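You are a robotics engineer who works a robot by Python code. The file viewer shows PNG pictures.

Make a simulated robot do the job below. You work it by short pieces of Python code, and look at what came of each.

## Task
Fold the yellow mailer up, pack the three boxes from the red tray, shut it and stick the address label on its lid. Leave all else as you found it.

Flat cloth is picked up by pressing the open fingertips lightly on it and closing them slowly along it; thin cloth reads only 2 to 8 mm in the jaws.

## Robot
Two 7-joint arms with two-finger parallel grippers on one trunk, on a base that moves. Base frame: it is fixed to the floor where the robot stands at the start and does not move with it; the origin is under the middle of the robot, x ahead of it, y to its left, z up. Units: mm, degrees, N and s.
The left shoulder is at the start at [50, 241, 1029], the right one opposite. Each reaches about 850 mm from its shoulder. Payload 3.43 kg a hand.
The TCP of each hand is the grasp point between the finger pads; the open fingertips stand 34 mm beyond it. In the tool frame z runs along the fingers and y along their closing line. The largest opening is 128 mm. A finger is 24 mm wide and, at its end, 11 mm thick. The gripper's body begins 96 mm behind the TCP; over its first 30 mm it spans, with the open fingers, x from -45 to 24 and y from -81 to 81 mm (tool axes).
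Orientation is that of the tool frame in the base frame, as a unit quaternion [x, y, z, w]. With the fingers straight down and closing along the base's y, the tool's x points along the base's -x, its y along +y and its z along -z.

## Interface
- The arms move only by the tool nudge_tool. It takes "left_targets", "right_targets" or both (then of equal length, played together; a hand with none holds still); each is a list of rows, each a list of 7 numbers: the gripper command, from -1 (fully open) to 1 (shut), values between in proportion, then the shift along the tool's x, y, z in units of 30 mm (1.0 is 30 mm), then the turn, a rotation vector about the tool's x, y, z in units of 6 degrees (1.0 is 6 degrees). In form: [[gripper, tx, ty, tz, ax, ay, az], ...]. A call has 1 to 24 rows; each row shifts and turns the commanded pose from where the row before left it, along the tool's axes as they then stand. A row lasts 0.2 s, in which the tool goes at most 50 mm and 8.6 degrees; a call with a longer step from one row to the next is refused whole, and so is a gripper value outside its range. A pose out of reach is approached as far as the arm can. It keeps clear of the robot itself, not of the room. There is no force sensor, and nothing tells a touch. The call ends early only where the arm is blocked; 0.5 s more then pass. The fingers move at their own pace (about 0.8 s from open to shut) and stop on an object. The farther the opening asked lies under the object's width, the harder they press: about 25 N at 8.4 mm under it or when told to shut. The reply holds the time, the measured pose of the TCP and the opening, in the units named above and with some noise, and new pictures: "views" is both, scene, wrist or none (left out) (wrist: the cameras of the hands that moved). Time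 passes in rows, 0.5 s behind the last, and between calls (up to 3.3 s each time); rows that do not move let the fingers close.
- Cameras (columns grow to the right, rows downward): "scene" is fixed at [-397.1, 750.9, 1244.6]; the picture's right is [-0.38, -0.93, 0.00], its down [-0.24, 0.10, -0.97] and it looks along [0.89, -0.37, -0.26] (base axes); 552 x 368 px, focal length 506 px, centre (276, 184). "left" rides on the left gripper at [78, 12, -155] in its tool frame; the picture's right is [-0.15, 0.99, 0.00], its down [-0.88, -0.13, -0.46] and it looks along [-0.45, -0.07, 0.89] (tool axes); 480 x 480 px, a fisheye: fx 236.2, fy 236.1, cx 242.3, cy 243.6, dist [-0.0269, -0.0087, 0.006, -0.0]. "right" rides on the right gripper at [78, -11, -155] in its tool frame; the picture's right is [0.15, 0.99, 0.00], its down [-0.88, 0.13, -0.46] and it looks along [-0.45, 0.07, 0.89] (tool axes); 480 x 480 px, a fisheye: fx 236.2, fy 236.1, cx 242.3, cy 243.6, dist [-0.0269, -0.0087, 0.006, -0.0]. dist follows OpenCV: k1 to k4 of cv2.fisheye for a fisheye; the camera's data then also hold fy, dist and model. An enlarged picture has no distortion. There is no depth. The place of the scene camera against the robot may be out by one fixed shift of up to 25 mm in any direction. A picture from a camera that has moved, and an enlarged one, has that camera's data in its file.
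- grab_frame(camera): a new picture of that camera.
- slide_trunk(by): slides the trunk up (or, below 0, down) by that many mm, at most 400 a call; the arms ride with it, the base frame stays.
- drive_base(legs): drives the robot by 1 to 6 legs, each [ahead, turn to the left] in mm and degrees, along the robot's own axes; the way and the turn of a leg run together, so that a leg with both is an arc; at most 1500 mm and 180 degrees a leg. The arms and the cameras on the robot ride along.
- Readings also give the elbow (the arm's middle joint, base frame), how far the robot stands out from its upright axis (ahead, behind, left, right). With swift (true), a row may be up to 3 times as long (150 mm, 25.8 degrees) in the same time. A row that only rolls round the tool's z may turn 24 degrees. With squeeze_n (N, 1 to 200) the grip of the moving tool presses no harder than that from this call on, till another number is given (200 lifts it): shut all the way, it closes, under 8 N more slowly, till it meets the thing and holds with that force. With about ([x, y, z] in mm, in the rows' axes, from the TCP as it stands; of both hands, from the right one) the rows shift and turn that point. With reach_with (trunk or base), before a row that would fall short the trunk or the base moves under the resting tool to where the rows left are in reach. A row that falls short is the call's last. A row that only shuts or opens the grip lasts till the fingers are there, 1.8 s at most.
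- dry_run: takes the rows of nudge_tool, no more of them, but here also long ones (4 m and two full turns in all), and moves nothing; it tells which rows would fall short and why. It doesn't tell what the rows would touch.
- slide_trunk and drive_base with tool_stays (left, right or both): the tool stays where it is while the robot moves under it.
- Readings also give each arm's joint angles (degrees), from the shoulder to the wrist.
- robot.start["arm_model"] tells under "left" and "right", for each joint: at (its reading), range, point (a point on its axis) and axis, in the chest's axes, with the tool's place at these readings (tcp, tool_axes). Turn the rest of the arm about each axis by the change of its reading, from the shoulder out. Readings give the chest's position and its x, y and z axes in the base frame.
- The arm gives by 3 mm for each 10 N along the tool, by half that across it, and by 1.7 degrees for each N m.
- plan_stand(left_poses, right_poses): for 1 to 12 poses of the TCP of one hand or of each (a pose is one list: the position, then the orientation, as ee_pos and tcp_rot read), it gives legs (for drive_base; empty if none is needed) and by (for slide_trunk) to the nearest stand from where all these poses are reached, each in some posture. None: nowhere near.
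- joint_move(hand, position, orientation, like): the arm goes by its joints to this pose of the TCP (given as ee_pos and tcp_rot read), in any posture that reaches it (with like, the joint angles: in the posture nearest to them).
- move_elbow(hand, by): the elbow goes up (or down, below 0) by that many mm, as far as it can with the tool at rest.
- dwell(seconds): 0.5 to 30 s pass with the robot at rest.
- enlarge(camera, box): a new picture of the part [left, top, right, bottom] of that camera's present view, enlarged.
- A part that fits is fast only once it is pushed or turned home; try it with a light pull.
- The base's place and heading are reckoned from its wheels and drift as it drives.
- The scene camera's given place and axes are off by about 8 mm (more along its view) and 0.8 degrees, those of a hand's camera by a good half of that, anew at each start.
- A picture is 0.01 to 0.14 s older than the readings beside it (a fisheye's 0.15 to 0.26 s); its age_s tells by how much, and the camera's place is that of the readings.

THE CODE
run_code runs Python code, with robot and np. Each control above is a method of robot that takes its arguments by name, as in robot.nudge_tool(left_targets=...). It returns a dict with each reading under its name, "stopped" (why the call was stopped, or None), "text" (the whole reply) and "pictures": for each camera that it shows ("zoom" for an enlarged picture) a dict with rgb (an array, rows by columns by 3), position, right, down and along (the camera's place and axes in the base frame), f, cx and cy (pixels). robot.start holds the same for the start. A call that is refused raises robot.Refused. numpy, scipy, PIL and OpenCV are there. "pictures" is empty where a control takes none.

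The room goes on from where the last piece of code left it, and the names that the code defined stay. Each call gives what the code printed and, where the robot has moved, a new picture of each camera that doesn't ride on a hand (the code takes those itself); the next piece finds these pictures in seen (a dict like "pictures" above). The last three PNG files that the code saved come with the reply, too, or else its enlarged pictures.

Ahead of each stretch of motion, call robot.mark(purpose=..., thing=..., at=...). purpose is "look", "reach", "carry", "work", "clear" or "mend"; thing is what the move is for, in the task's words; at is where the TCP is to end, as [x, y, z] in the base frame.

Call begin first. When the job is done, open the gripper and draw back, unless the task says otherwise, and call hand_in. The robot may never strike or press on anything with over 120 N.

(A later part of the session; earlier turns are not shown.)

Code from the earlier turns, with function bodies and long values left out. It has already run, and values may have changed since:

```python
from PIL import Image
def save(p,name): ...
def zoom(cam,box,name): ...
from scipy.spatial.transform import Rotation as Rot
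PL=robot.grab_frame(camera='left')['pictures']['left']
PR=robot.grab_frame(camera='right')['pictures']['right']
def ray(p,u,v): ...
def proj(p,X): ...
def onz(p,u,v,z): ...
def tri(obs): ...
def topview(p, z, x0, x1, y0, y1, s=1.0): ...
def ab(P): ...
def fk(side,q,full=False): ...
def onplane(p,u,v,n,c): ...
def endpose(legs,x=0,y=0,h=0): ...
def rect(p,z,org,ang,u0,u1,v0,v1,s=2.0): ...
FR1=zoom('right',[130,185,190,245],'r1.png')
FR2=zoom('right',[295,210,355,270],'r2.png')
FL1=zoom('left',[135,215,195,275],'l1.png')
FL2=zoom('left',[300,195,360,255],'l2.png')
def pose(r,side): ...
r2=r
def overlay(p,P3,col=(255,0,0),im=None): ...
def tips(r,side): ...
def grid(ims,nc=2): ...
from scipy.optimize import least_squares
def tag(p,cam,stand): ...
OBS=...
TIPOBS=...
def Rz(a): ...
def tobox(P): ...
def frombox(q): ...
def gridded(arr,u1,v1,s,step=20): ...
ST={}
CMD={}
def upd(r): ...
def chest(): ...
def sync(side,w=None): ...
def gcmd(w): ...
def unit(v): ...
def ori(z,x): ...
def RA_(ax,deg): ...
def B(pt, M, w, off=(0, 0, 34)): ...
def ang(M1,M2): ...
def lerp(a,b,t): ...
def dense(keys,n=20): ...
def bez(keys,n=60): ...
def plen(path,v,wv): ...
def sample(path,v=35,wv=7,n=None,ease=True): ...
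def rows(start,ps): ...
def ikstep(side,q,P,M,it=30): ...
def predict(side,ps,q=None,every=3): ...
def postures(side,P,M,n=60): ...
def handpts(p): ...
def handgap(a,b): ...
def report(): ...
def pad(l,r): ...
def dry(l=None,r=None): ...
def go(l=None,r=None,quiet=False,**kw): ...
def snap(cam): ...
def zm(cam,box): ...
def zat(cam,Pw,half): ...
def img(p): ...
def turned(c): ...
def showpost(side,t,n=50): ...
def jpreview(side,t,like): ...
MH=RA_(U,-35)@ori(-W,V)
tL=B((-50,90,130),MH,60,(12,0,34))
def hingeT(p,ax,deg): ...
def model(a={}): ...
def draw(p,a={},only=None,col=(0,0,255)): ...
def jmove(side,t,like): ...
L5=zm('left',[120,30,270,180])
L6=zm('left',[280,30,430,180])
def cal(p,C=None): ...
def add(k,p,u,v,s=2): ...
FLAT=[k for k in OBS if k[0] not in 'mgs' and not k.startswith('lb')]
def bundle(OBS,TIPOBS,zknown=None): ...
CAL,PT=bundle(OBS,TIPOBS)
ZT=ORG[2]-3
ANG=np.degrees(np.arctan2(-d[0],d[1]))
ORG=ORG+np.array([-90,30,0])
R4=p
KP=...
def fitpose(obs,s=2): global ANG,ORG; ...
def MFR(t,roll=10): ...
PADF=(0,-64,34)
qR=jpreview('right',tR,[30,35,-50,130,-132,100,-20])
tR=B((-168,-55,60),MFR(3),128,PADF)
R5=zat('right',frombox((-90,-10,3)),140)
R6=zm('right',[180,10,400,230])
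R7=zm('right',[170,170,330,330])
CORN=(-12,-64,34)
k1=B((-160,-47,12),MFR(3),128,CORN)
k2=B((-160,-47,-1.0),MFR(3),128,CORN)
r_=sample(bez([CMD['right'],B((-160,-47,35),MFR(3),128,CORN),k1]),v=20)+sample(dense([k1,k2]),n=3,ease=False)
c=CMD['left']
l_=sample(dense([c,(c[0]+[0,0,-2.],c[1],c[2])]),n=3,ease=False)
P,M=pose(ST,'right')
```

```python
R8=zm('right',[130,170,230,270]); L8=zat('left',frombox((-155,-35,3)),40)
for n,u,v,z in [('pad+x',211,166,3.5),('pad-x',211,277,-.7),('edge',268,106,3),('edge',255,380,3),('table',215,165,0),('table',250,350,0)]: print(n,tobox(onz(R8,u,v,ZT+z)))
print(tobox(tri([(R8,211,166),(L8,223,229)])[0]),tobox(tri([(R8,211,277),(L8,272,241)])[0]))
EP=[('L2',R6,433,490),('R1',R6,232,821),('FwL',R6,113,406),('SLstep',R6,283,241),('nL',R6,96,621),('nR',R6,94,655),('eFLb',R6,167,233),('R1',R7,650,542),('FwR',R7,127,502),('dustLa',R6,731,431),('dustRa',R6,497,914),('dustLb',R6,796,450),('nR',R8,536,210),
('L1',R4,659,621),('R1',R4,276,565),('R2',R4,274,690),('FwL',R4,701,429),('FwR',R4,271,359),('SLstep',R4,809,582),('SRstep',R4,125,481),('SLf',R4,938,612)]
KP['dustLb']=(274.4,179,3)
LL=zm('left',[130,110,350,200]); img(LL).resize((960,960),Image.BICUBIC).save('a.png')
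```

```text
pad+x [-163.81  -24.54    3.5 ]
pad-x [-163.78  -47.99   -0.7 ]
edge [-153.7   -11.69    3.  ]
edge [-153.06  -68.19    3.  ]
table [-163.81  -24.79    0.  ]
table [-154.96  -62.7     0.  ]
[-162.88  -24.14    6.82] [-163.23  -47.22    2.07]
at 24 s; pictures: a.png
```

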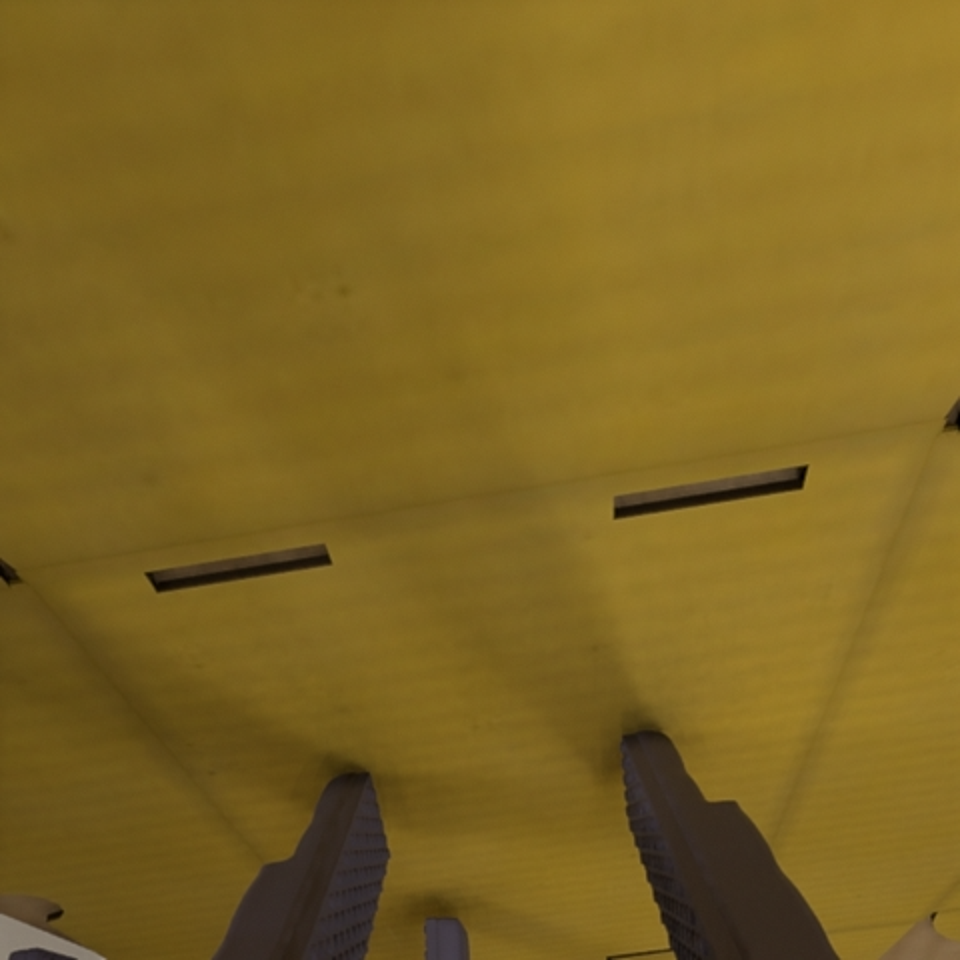

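```python
EP+=[('L1',LL,238,568),('L2',LL,710,492)]
EPOCHS=[EP]
XT=[(L8['raw'],dict(ST),'right',(12,-1),223,229),(L8['raw'],dict(ST),'right',(-12,-1),272,241)]
def bundle2():
    keys=list(OBS)
    X0=np.array([PT[k] for k in keys]); ne=len(EPOCHS)
    def unpack(x): return {'left':x[0:6],'right':x[6:12],'scene':x[12:18],'d0':x[18:21],'d1':x[21:24]},x[24:27],x[27],x[28:28+3*ne].reshape(-1,3),x[28+3*ne:].reshape(-1,3)
    def res(x,show=False):
        C,fg,z0,E,X=unpack(x); out=[]; cache={}
        def cp(p):
            if id(p) not in cache: cache[id(p)]=cal(p,C)
            return cache[id(p)]
        for k,P in zip(keys,X):
            for p,u,v in OBS[k]: out+=list((proj(cp(p),P)[0]-[u,v])/(1.0+p['f']/700))
            if k in FLAT: out.append((P[2]-z0)/0.3)
        for e,obs in zip(E,EPOCHS):
            for k,p,u,v in obs:
                P=Rz(e[2])@np.array([KP[k][0],KP[k][1],0])+[e[0],e[1],z0]
                d=(proj(cp(p['raw']),P)[0]-[u/2,v/2]); out+=list(d/(0.5+p['f']/300))
                if show: print(k,d,end='; ')
        for p,r,s,(tx,sg),u,v in TIPOBS+XT:
            P,M=pose(r,s); w=r[s+'_gripper_width']/2
            d=(proj(cp(p),P+M@np.array([np.sign(tx)*(12+fg[0]),sg*(w+fg[1]),34+fg[2]]))[0]-[u,v]); out+=list(d/(2. if p['cam']==s else 5.))
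            if show: print('tip',d)
        out.append((z0-862.4)/0.6)
        for s in ('left','right'): out+=list(C[s][:3]/2.5)+list(C[s][3:]/0.4)
        out+=list(C['scene'][:3]/15)+list(C['scene'][3:]/0.8)+list(C['d0']/[4,4,0.5])+list(C['d1']/[3,3,0.4])+list(fg/[1,1,1])
        return np.array(out)
    x0=np.concatenate([CAL['left'],CAL['right'],CAL['scene'],CAL['d0'],CAL['d1'],np.zeros(3),[862]]+[[ORG[0],ORG[1],ANG]]*ne+[X0.ravel()])
    s=least_squares(res,x0,loss='huber',f_scale=2,max_nfev=25)
    C,fg,z0,E,X=unpack(s.x); print('rms',np.sqrt(np.mean(res(s.x,True)**2)),C,fg,'z0',z0,E)
    return C,dict(zip(keys,X)),z0,E
print(CAL)
C2,PT2,z0,E=bundle2()
```

```text
{'left': array([-2.26, -2.75,  0.77, -0.11, -0.24,  0.26]), 'right': array([-2.6 ,  0.04,  1.74, -0.42,  0.01, -0.13]), 'scene': array([15.4 ,  5.15, -5.5 ,  1.2 , -1.34,  0.2 ]), 'd0': array([-1.22,  0.99, -0.19]), 'd1': array([-1.22,  1.26,  0.06])}
L2 [0.21 0.63]; R1 [-0.07  0.26]; FwL [0.49 1.4 ]; SLstep [-0.21 -0.02]; nL [ 0.24 -0.47]; nR [-0.24  0.81]; eFLb [-1.21  0.52]; R1 [-0.51  1.17]; FwR [-0.39  0.22]; dustLa [ 1.66 -0.78]; dustRa [0.24 1.72]; dustLb [ 2.85 -0.65]; nR [ 2.81 -5.59]; L1 [ 0.07 -0.75]; R1 [ 0.24 -1.88]; R2 [ 0.07 -1.62]; FwL [ 1.55 -0.81]; FwR [ 1.46 -1.87]; SLstep [1.79 0.02]; SRstep [-0.43 -3.53]; SLf [1.68 1.15]; L1 [ 1.52 -0.24]; L2 [-1.52  1.94]; tip [1.18 1.07]
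tip [-0.34  0.95]
tip [-0.13 -1.52]
tip [-1.28 -1.21]
tip [-1.74 -1.08]
tip [-0.45 -0.84]
tip [1.07 1.95]
tip [0.64 0.91]
tip [ 6.05 -6.44]
tip [ 6.83 -3.67]
rms 0.5926969218388449 {'left': array([-2.8 , -2.82, -1.44,  0.07,  0.07,  0.17]), 'right': array([-2.83,  0.1 , -0.09, -0.39,  0.31, -0.16]), 'scene': array([17.25, -1.91, -6.49,  0.88, -1.51,  0.25]), 'd0': array([-1.25,  0.9 , -0.33]), 'd1': array([-0.48,  0.79, -0.01])} [-0.28  1.21 -1.26] z0 861.5801512165386 [[690.74  15.47  12.27]]
at 24 s; pictures: none, as the robot has not moved
```

```python
CAL,PT=C2,PT2; ORG=np.array([E[0][0],E[0][1],862.]); ANG=E[0][2]
q=zat('left',frombox((40.6,114.6,3)),20); img(q).resize((960,960),Image.BICUBIC).save('a.png'); L9=q
R8=zm('right',[130,170,230,270])
for n,u,v,z in [('pad+x',211,166,4.5),('pad-x',211,277,.5),('edge',268,106,3),('edge',255,380,3),('table',215,165,0),('table',250,350,0)]: print(n,tobox(onz(R8,u,v,ZT+z)))
c=CMD['right']; print('cmd corner',tobox(c[0]+c[1]@np.array(CORN)), tobox(q['position']))
```

```text
pad+x [-165.16  -25.05    4.5 ]
pad-x [-165.09  -48.49    0.5 ]
edge [-155.19  -12.27    3.  ]
edge [-154.59  -69.19    3.  ]
table [-165.36  -25.45    0.  ]
table [-156.48  -63.65    0.  ]
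cmd corner [-161.89  -47.99   -1.  ] [  4.27 214.51 116.09]
at 24 s; pictures: a.png
```

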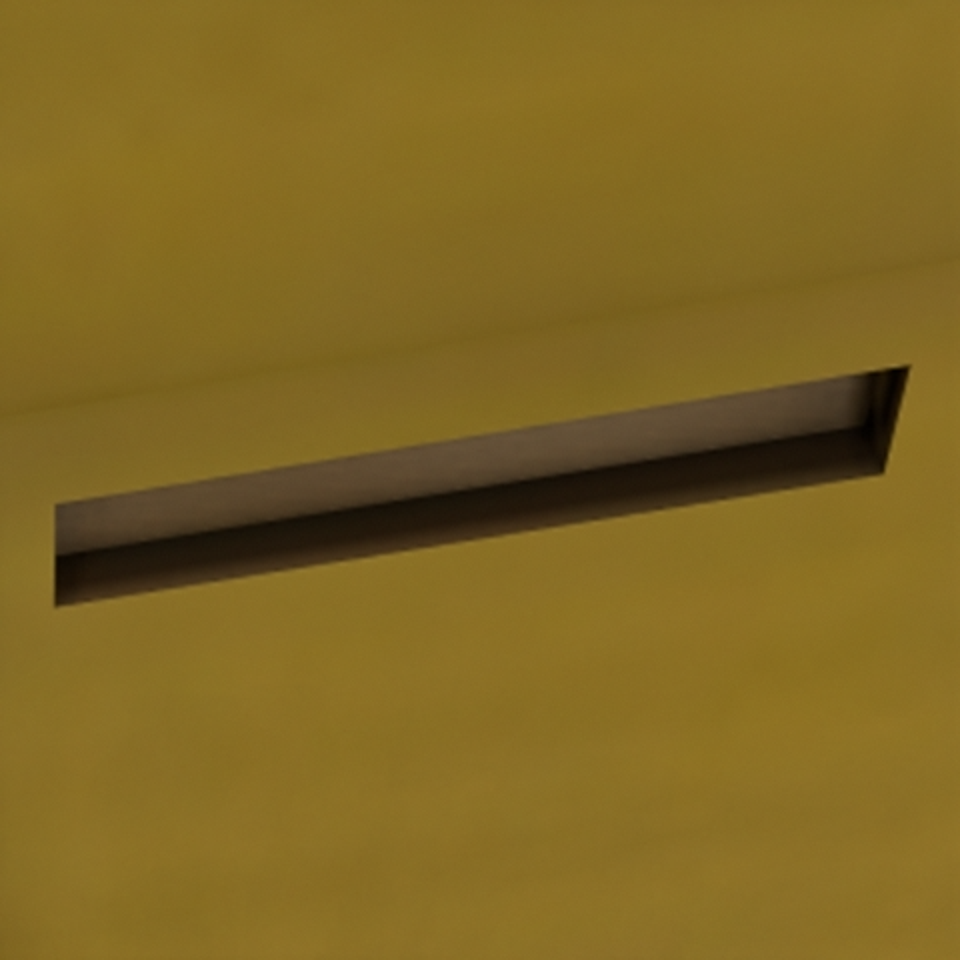

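```python
P,M=pose(ST,'right')
print(proj(R8,[P+M@np.array([x,-65.2,32.7]) for x in(11.7,-11.7)]),R8['f'],R8['cx'],R8['cy'])
print(M.T@(R8['raw']['position']-P), M.T@R8['raw']['along'], ST['right_tcp_rot'])
P2,M2=pose(r2,'right'); print(M2.T@(FR1['position']-P2),M2.T@FR1['along'])
for p,u,v in[(R8['raw'],211,166),(FR1,322,151)]:
    o,d=ray(p,u,v); A=np.array([p['right'],p['down'],p['along']]); d=A@d; print(np.degrees(np.arctan2(d[:2],d[2])))
```

```text
[[222.38 168.84]
 [221.38 277.6 ]] 983.2 531.4 353.9
[  77.54  -11.79 -155.35] [-0.45  0.07  0.89] [0.627, 0.773, 0.075, -0.051]
[  76.57  -10.26 -155.5 ] [-0.45  0.07  0.89]
[-18.05 -10.82]
[-18.07 -10.9 ]
at 24 s; pictures: none, as the robot has not moved
```

```python
def camax(p,M): return M.T@np.array([p['right'],p['down'],p['along']]).T
P0,M0=pose(robot.start,'right'); P0l,M0l=pose(robot.start,'left')
CT={'right':(np.array([78,-11.3,-155.]),Rot.from_matrix([camax(PR,M0),camax(FR1,M2),camax(R8['raw'],M)]).mean().as_matrix()),
    'left':(np.array([78,11.7,-155.]),Rot.from_matrix([camax(PL,M0l),camax(FL1,pose(r2,'left')[1]),camax(LL['raw'],pose(ST,'left')[1])]).mean().as_matrix())}
def fixcam(p,P,M):
    t,A=CT[p['cam']]; A=M@A; p.update(position=P+M@t,right=A[:,0],down=A[:,1],along=A[:,2]); return p
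for p in(FR1,FR2): fixcam(p,*pose(r2,'right'))
for p in(FL1,FL2): fixcam(p,*pose(r2,'left'))
for p in(R6,R7): fixcam(p['raw'],tR[0],tR[1])
for p in(L5,L6): fixcam(p['raw'],tL[0],tL[1])
fixcam(EP[12][1]['raw'],CMD['right'][0],CMD['right'][1])
CAL,PT,z0,E=bundle2()
ORG=np.array([E[0][0],E[0][1],862.]); ANG=E[0][2]
def tp(side,free):
    if free: return CMD[side][0],CMD[side][1]
    return pose(ST,side)
def snap(cam,free=False):
    p=tag(robot.grab_frame(camera=cam)['pictures'][cam],cam,1)
    if cam!='scene' and free: fixcam(p,*tp(cam,True))
    q=cal(p); q['raw']=p; return q
def zm(cam,box,free=False):
    p=tag(robot.enlarge(camera=cam,box=[int(x) for x in box])['pictures']['zoom'],cam,1)
    if cam!='scene' and free: fixcam(p,*tp(cam,True))
    q=cal(p); q['raw']=p; return q
def zat(cam,Pw,half,free=False):
    p=snap(cam); u,v=proj(p,Pw)[0]; H,W_=p['rgb'].shape[:2]; hx=half*W_/H
    u=np.clip(u,hx,W_-hx); v=np.clip(v,half,H-half)
    return zm(cam,[u-hx,v-half,u+hx,v+half],free)
R8=zm('right',[130,170,230,270],True)
for n,u,v,z in [('pad+x',211,166,4.5),('pad-x',211,277,.5),('edge',268,106,3),('edge',255,380,3),('table',215,165,0),('table',250,350,0)]: print(n,tobox(onz(R8,u,v,ZT+z)))
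c=CMD['right']; print('cmd corner',tobox(c[0]+c[1]@np.array(CORN)))
```

```text
L2 [-0.22  0.24]; R1 [-0.03 -0.17]; FwL [0.49 1.1 ]; SLstep [-0.61  0.29]; nL [ 0.23 -1.04]; nR [-0.25  0.23]; eFLb [-1.33  0.81]; R1 [-0.37 -0.34]; FwR [-0.52 -1.31]; dustLa [ 0.44 -0.94]; dustRa [0.49 1.43]; dustLb [ 1.52 -0.85]; nR [-2.93 -2.37]; L1 [-0.15 -0.04]; R1 [-0.19 -0.93]; R2 [-0.23 -0.6 ]; FwL [ 1.08 -0.34]; FwR [ 0.82 -0.95]; SLstep [1.72 0.57]; SRstep [-0.83 -2.46]; SLf [1.91 1.65]; L1 [2.5 0. ]; L2 [0.61 1.25]; tip [1.57 0.86]
tip [-0.08  0.62]
tip [ 0.4  -0.75]
tip [-0.62 -0.28]
tip [-2.06 -0.65]
tip [-0.7  -0.56]
tip [0.12 1.57]
tip [0.3  0.71]
tip [ 6.87 -8.22]
tip [ 7.69 -5.16]
rms 0.530376664384258 {'left': array([-2.68, -2.21, -0.45,  0.19, -0.05,  0.18]), 'right': array([-1.36,  1.91,  1.01, -0.16,  0.16, -0.25]), 'scene': array([16.08, -0.76, -4.81,  0.92, -1.4 ,  0.19]), 'd0': array([-0.59,  0.51, -0.3 ]), 'd1': array([-0.27,  0.76, -0.02])} [-0.31  1.11 -0.71] z0 862.0152733163351 [[691.37  15.2   12.43]]
pad+x [-164.18  -24.24    4.5 ]
pad-x [-164.21  -47.55    0.5 ]
edge [-154.21  -11.56    3.  ]
edge [-153.83  -68.15    3.  ]
table [-164.41  -24.63    0.  ]
table [-155.7   -62.63    0.  ]
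cmd corner [-162.58  -47.15   -1.  ]
at 24 s; pictures: 109_zoom.png
```

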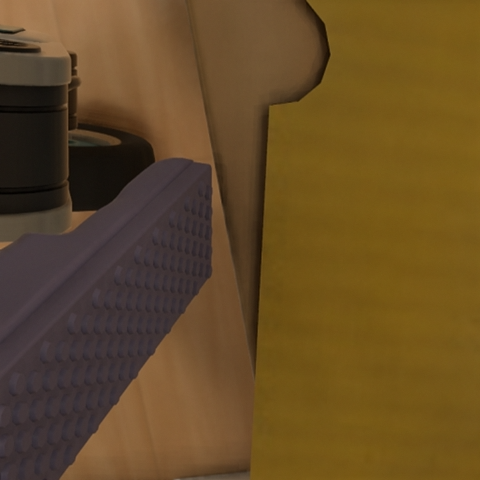

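```python
def fpose(t,rad,tilt,v=-47,w=128):
    a=np.radians(t); return B((-76.5-rad*np.cos(a),v,1.5+rad*np.sin(a)-1.8),MFR(tilt),w,(-12,-w/2,34))
robot.mark(purpose='work',thing='front wall of the yellow mailer',at=list(map(float,fpose(105,58,14)[0])))
K=lambda u,z:B((u,-47,z),MFR(3),128,CORN)
r_=[K(-160,2.0),K(-157,1.0),K(-155,-0.4),K(-152.5,-0.4),K(-150.8,-0.3)]+[fpose(t,74.3,3+t*0.15) for t in(2,5,9,14,19,23,25)]
go(r=r_)
snap('right'); img(zm('right',[110,110,330,330])).save('a.png'); img(zat('left',frombox((-120,-10,20)),80)).save('b.png')
```

```text
left tcp box [-2.66 58.44 38.17] off [ 1.54 -0.22  5.93] rot off [-0.57 -0.18  0.21] w 60.4 q [ 40  23 -43  95  68 -83 -43] elbow ab [ 503.  146. 1005.]
right tcp box [-84.65 -42.28  74.57] off [-0.37  0.08  0.72] rot off [0.14 0.14 0.18] w 128.0 q [  57   34  -65  122 -116   96  -12] elbow ab [ 370. -594. 1078.]
t 26.9 chest [227.0, -49.9, 1218.8]
at 27 s; pictures: scene, a.png, b.png
```

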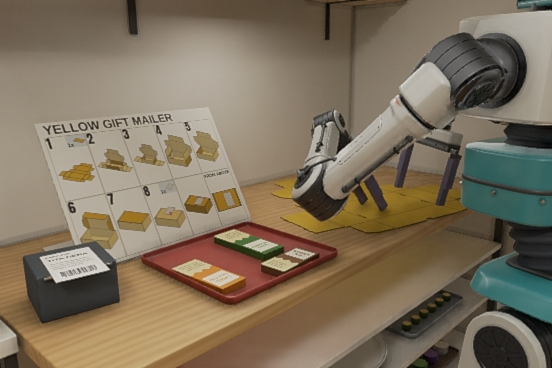

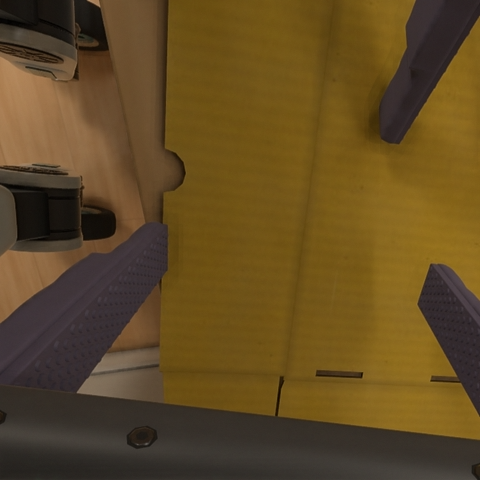

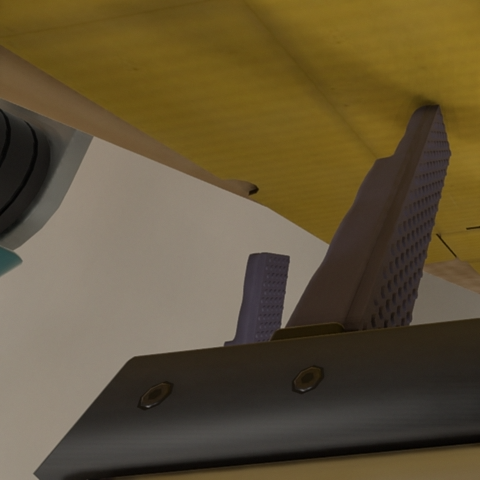

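```python
Ra=zm('right',[130,50,350,310],True); draw(Ra).resize((960,960),Image.BICUBIC).save('a.png')
La=zat('left',frombox((-155,-35,3)),40); grid([img(L8),img(La)]).save('b.png')
Lb=zat('left',frombox((40.6,114.6,3)),20); grid([img(L9),img(Lb)]).save('c.png')
```

```text
at 27 s; pictures: a.png, b.png, c.png
```

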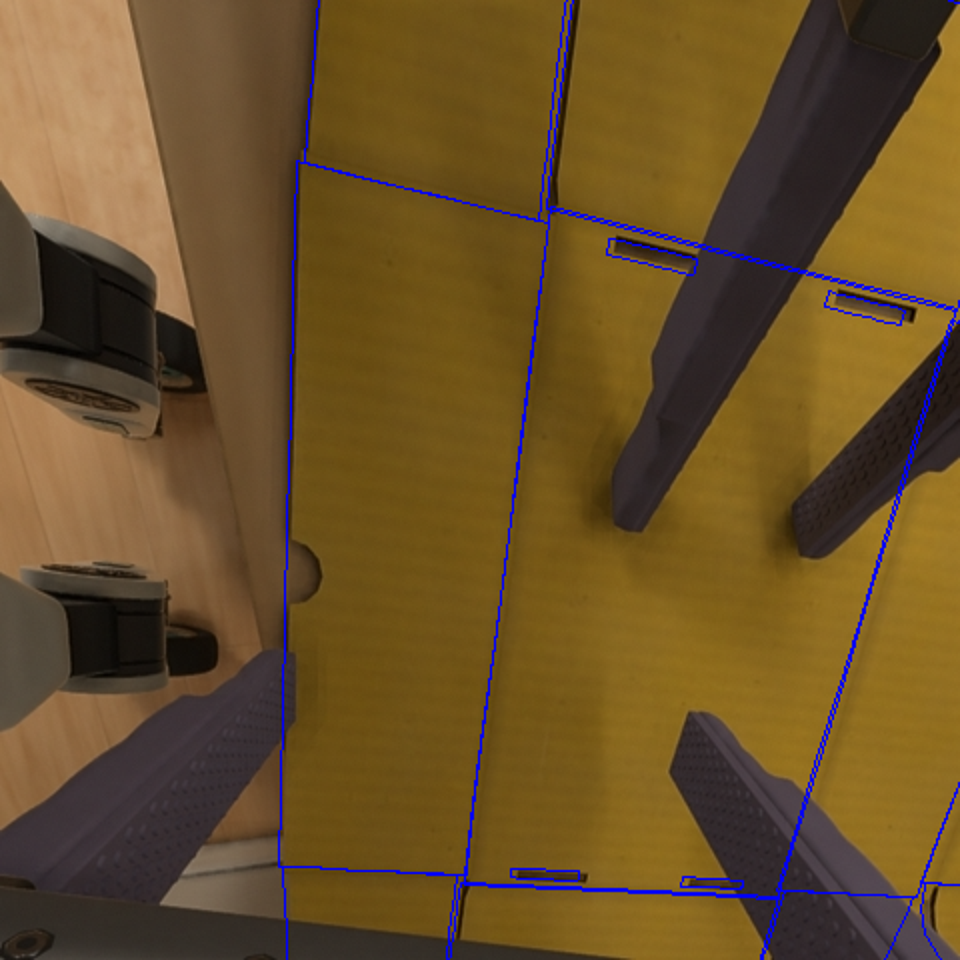

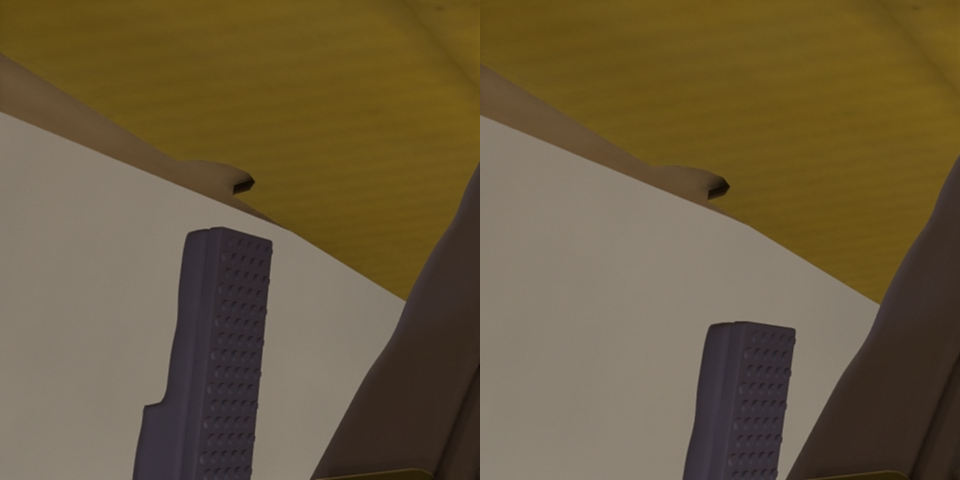

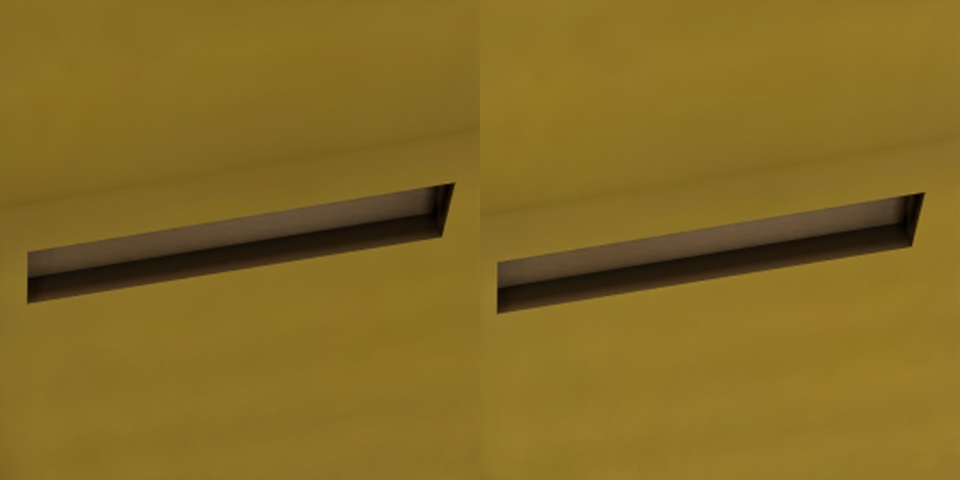

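```python
def F2(u,z,tilt,d=10,v=-116,w=128): return B((u,v,z),MFR(tilt,0),w,(0,-w/2,34-d))
HOLD=lambda u,v,z,w=60:B((u,v,z),MH,w,(12,0,34))
robot.mark(purpose='mend',thing='front wall of the yellow mailer',at=list(map(float,F2(-152,0,25)[0])))
rp=bez([CMD['right'],F2(-175,55,15,v=-100),F2(-175,20,25),F2(-163,0,25)])
r_=sample(rp,v=18,n=10)
l_=sample(bez([CMD['left'],HOLD(-4,50,22),HOLD(28,8,26),HOLD(28,8,8)]),n=7)+sample(dense([HOLD(28,8,8),HOLD(28,8,-4.5)]),n=3,ease=False)
dry(l_,r_); predict('right',r_)
go(l_,r_)
snap('right'); Ra=zm('right',[110,110,330,330],True); draw(Ra).resize((960,960),Image.BICUBIC).save('a.png'); img(zat('left',frombox((-140,-60,10)),60)).save('b.png')
```

```text
dry: 10 rows; every row is in reach | hand gap 71
right 0 [  57   35  -65  123 -117   97  -11] err 0 elbow ab [ 367. -595. 1081.] wrist [ 497. -338. 1166.]
right 3 [  57   38  -67  132 -122  102   -7] err 0 elbow ab [ 354. -610. 1088.] wrist [ 455. -339. 1170.]
right 6 [  55   44  -73  141 -135  103   -4] err 0 elbow ab [ 329. -627. 1086.] wrist [ 406. -343. 1150.]
right 9 [  52   46  -77  141 -144   99   -4] err 0 elbow ab [ 313. -633. 1080.] wrist [ 396. -347. 1122.]
left tcp box [27.65 18.48 37.37] off [-0.35  0.81  7.13] rot off [-0.47 -0.18  0.33] w 60.3 q [ 45  15 -46  84  67 -82 -44] elbow ab [ 523.  101. 1015.]
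right tcp box [-116.   -116.26   48.67] off [-0.86 -0.26 -0.13] rot off [-0.18  0.13  0.09] w 128.0 q [  52   46  -77  141 -144   99   -4] elbow ab [ 313. -635. 1080.]
t 29.5 chest [227.3, -49.4, 1219.9]
at 29 s; pictures: scene, a.png, b.png
```

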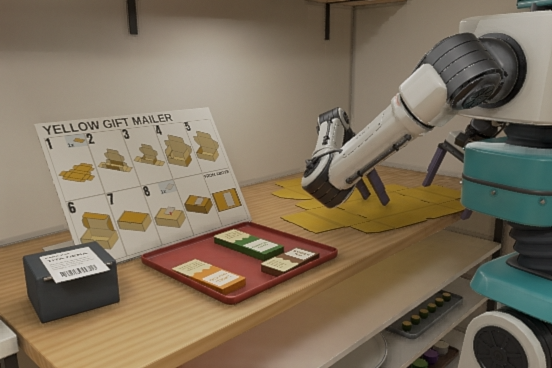

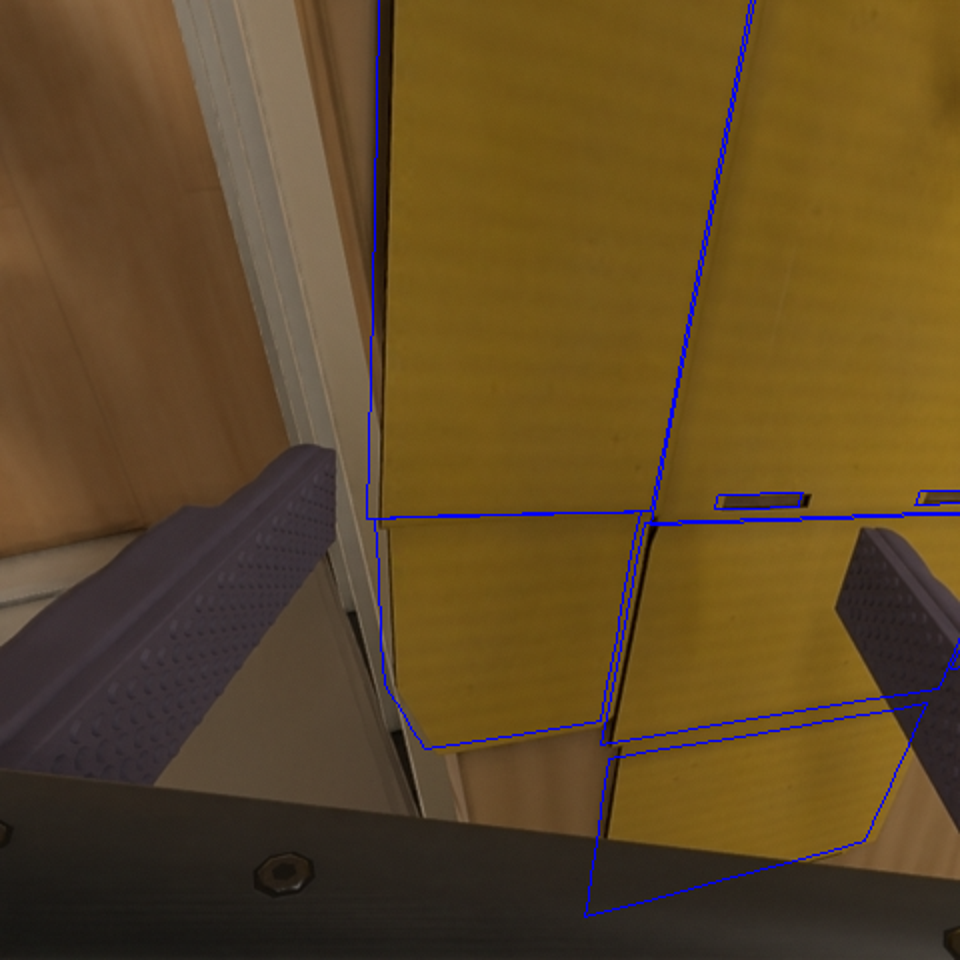

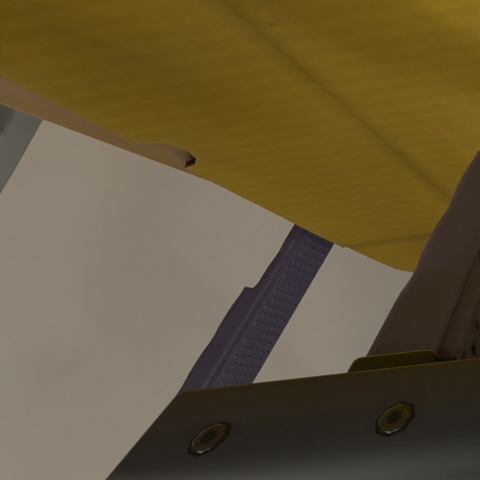

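```python
ORG=ORG+Rz(ANG)@np.array([2.3,0,0])
def fpt(t,rad,out=1.5):
    a=np.radians(t); return -76.5-rad*np.cos(a)-out*np.sin(a),1.5+rad*np.sin(a)-out*np.cos(a)
robot.mark(purpose='work',thing='front wall of the yellow mailer',at=list(map(float,F2(*fpt(115,64),5,0)[0])))
r_=[F2(-157,0,25),F2(-153,0,25),F2(-151.5,0.5,25)]+[F2(*fpt(t,75),25) for t in(4,10,17,25,33,40,45)]
go(r=r_)
snap('right'); Ra=zm('right',[110,110,330,330]); draw(Ra,{'F':45}).resize((960,960),Image.BICUBIC).save('a.png'); draw(snap('left'),{'F':45}).resize((960,960),Image.BICUBIC).save('b.png')
```

```text
left tcp box [27.09 18.   37.97] off [1.39 0.33 7.73] rot off [-0.57 -0.12  0.24] w 60.3 q [ 46  15 -46  84  67 -82 -44] elbow ab [ 522.   98. 1016.]
right tcp box [ -85.1  -115.69  102.47] off [-2.37  0.31  0.19] rot off [-0.36  0.63  0.38] w 128.0 q [  59   44  -70  138 -131  102   -8] elbow ab [ 336. -629. 1104.]
t 31.7 chest [227.3, -49.7, 1219.9]
at 32 s; pictures: scene, a.png, b.png
```

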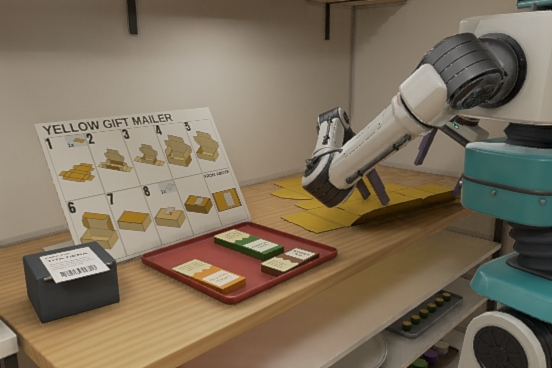

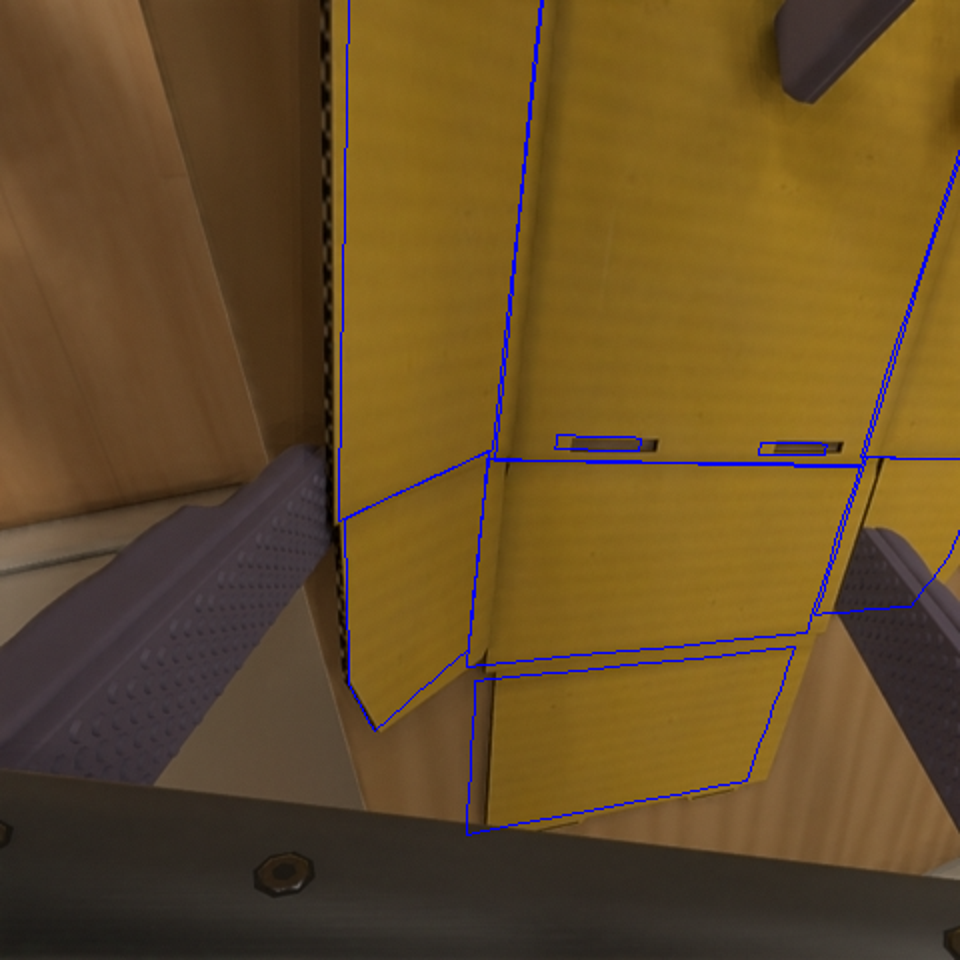

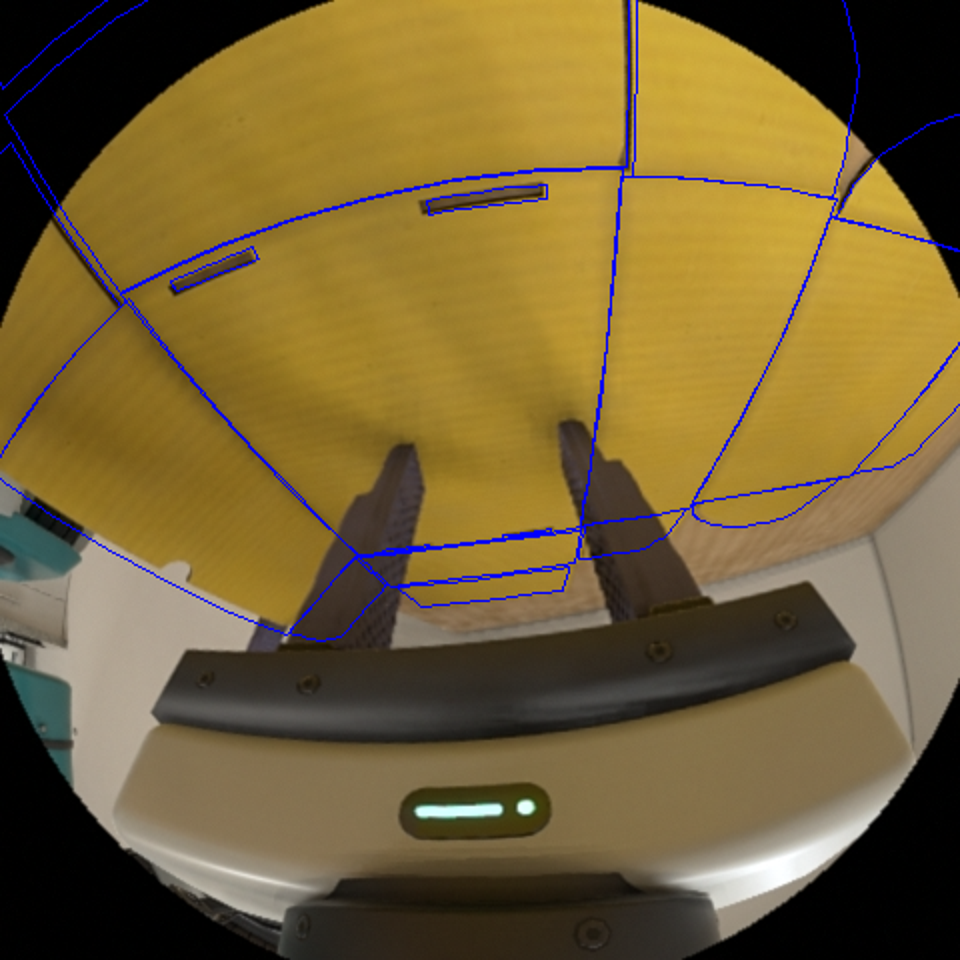

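```python
Lc=snap('left')
fitpose([('R1',Ra,616,444),('R2',Ra,809,448),('SRstep',Ra,487,672),('SRstepB',Ra,826,632),('L1',Lc,211,272),('L2',Lc,483,199)])
def F3(u,z,tilt,v,roll,w=128): return B((u,v,z),MFR(tilt,roll),w,(0,-w/2,34))
c=CMD['right']; print(tobox(c[0]+c[1]@np.array([0,-64,34])))
keys=[c,F3(-113,47,25,-112,1),F3(*fpt(62,62),23,-102,3),F3(*fpt(75,63),18,-90,6),F3(*fpt(90,64),12,-80,9),F3(*fpt(105,65),8,-78,10),F3(*fpt(115,65),6,-78,10)]
r_=sample(dense(keys),v=9,wv=4); dry(r=r_); predict('right',r_,every=5)
go(r=r_)
snap('right'); Ra=snap('right'); draw(Ra,{'F':115}).resize((960,960),Image.BICUBIC).save('a.png'); draw(snap('left'),{'F':115}).resize((960,960),Image.BICUBIC).save('b.png')
```

```text
pose [696.48  16.25 862.  ] 14.05560836863551 ab [ 636.62 -282.96  862.  ] res [ 0.16 -0.81 -1.34  0.65  1.38 -0.18 -1.52  0.7   0.64 -1.23  0.69  0.87]
[-132.53 -112.2    44.41]
dry: 14 rows; every row is in reach | hand gap 83
right 0 [  59   45  -69  137 -131  101   -9] err 0 elbow ab [ 336. -633. 1107.] wrist [ 434. -357. 1176.]
right 5 [  62   43  -64  126 -121   96  -17] err 0 elbow ab [ 349. -627. 1114.] wrist [ 490. -374. 1194.]
right 10 [  64   37  -62  108 -110   94  -28] err 0 elbow ab [ 372. -609. 1115.] wrist [ 569. -397. 1197.]
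right 13 [  65   35  -62  101 -108   94  -32] err 0 elbow ab [ 383. -600. 1116.] wrist [ 597. -403. 1191.]
left tcp box [24.48 17.02 37.17] off [ 1.21 -0.08  6.93] rot off [-0.42 -0.31  0.2 ] w 59.7 q [ 46  15 -46  84  67 -82 -45] elbow ab [ 522.   96. 1018.]
right tcp box [  8.54 -84.55 100.77] off [-1.17  0.48 -0.17] rot off [-0.07  0.32  0.29] w 128.0 q [  65   35  -62  101 -108   94  -32] elbow ab [ 382. -599. 1116.]
t 34.8 chest [227.4, -49.5, 1219.8]
at 35 s; pictures: scene, a.png, b.png
```

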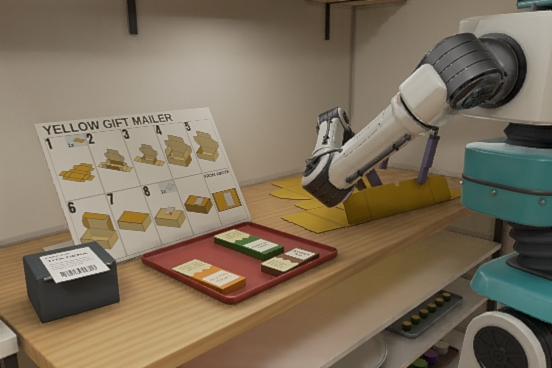

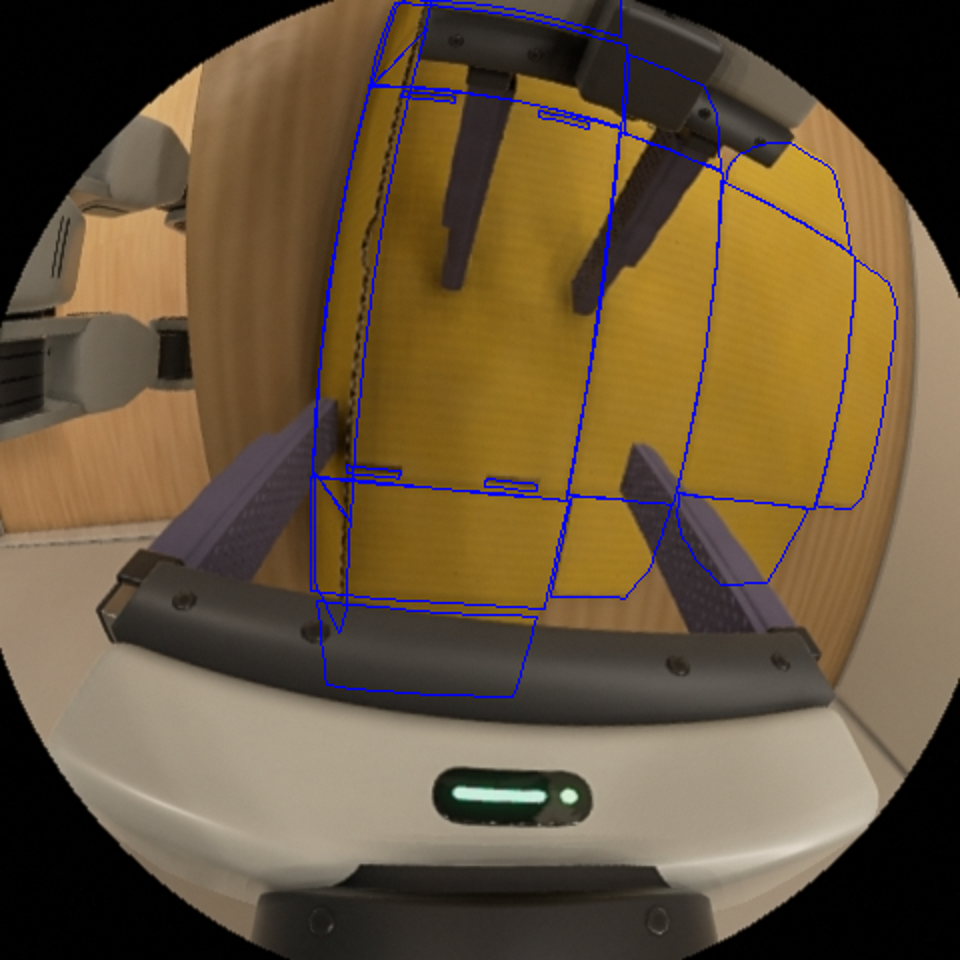

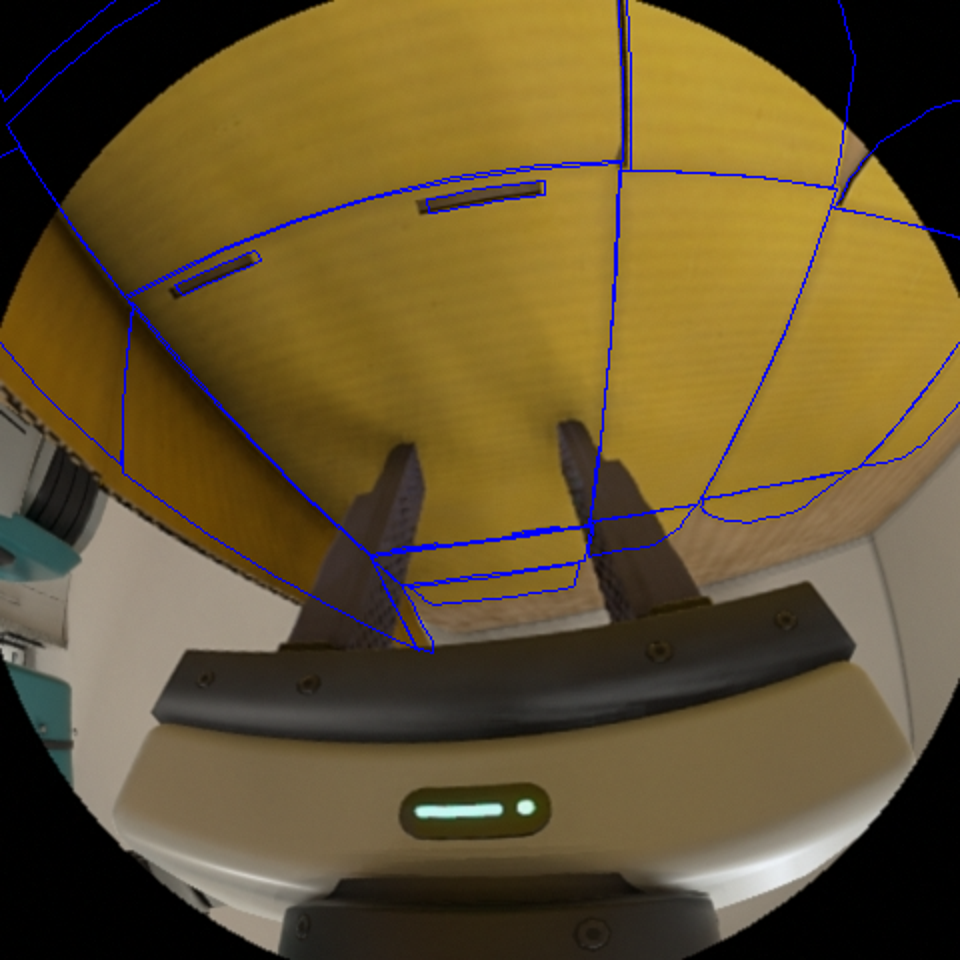

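```python
robot.mark(purpose='clear',thing='front wall of the yellow mailer',at=list(map(float,F3(-100,66,6,-78,10)[0])))
go(r=sample(dense([CMD['right'],F3(-100,66,6,-78,10)]),v=15))
snap('right'); Ra=snap('right',True); draw(Ra,{'F':90}).resize((960,960),Image.BICUBIC).save('a.png'); La=snap('left'); draw(La,{'F':90}).resize((960,960),Image.BICUBIC).save('b.png')
Sa=zat('scene',frombox((0,0,40)),50); draw(Sa,{'F':90}).resize((1104,736),Image.BICUBIC).save('c.png')
```

```text
left tcp box [24.48 17.02 37.17] off [ 1.21 -0.08  6.93] rot off [-0.42 -0.31  0.2 ] w 59.7 q [ 46  15 -46  84  67 -82 -44] elbow ab [ 522.   96. 1018.]
right tcp box [-40.45 -84.66 106.27] off [-0.55  0.38  0.38] rot off [ 0.18 -0.35  0.08] w 128.0 q [  63   39  -61  114 -107   96  -25] elbow ab [ 362. -615. 1111.]
t 36.2 chest [227.6, -49.4, 1219.9]
at 36 s; pictures: scene, a.png, b.png, c.png
```

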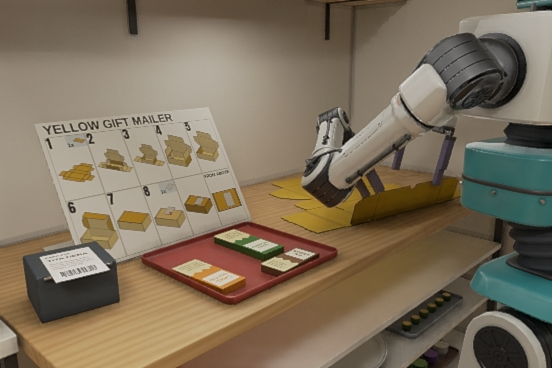

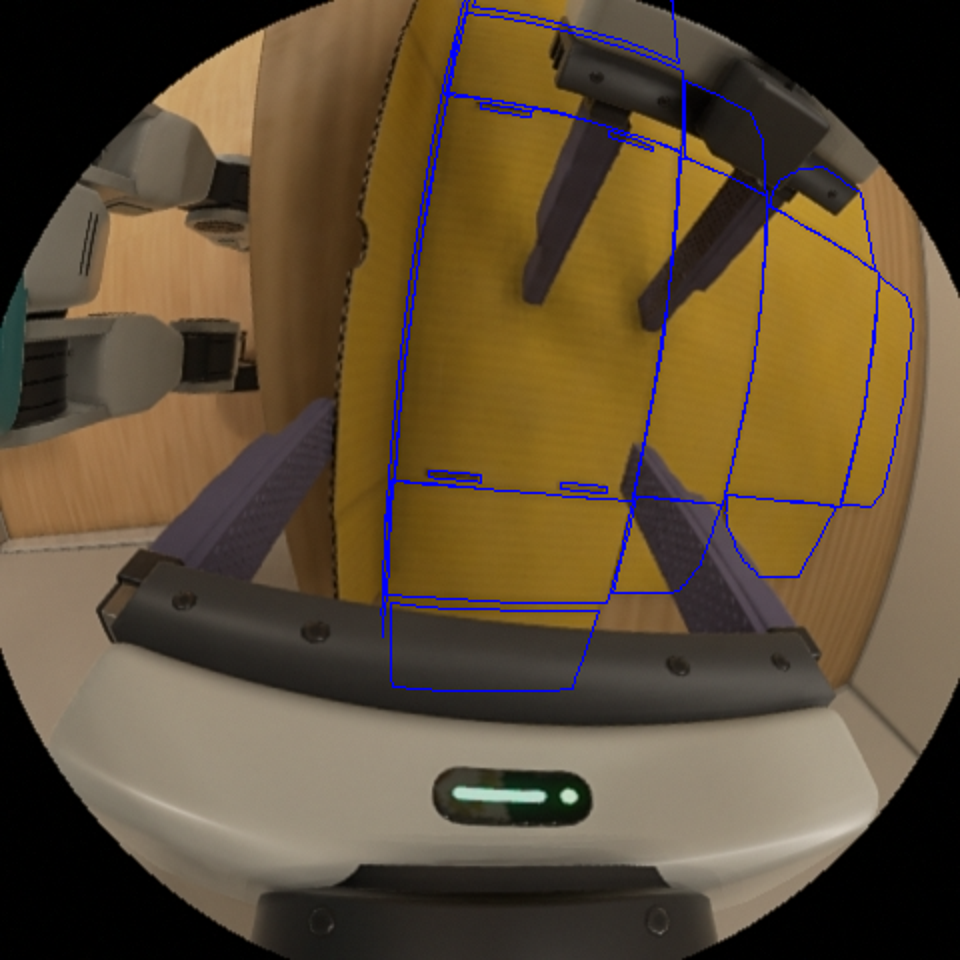

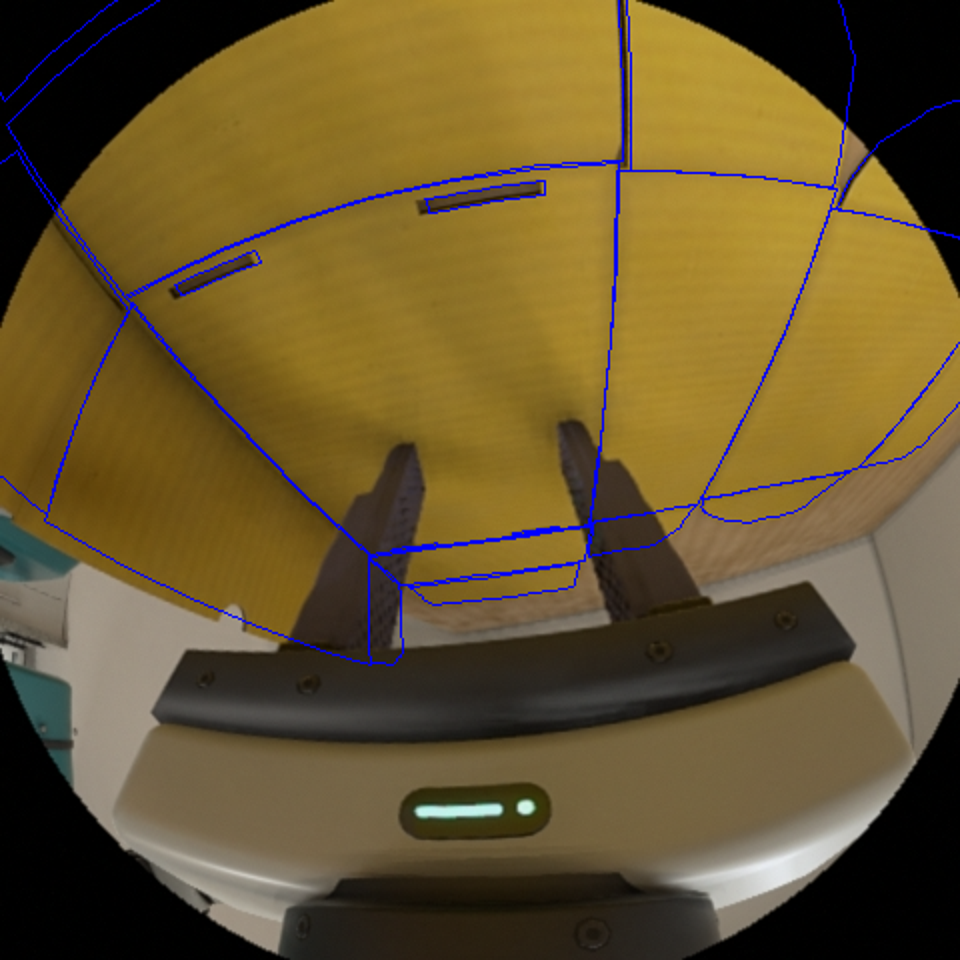

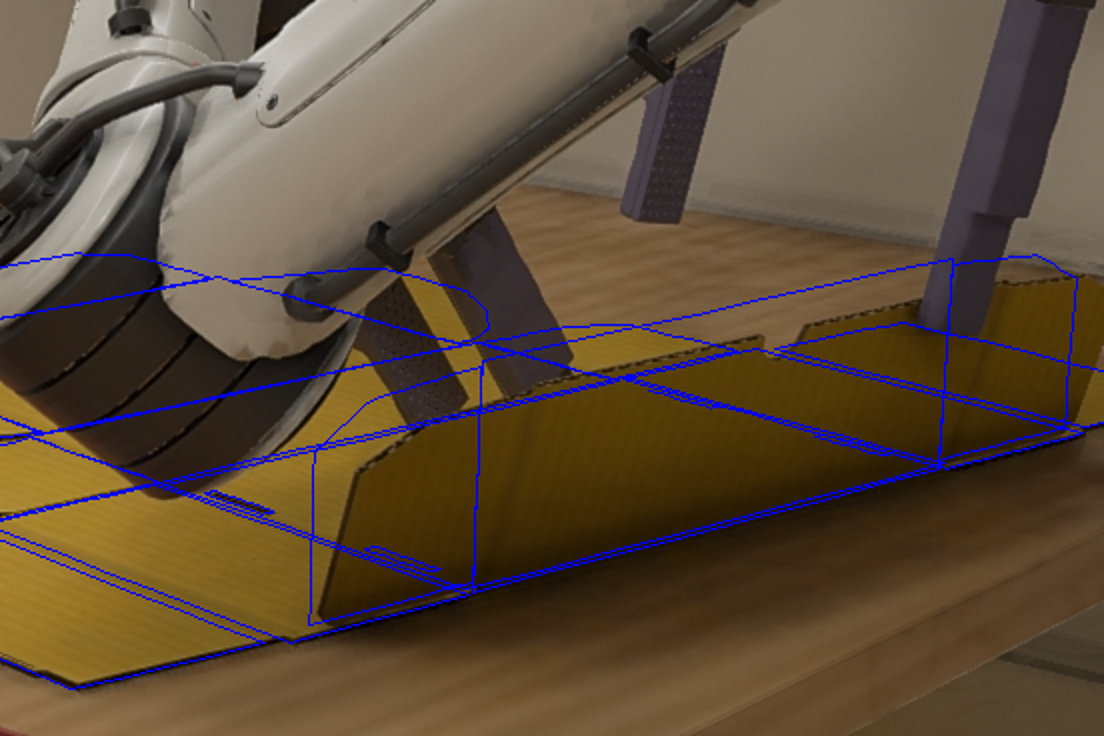

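```python
img(zm('right',[140,180,200,240])).save('a.png'); img(zat('scene',frombox((-100,-78,70)),16)).save('b.png')
```

```text
at 36 s; pictures: a.png, b.png
```

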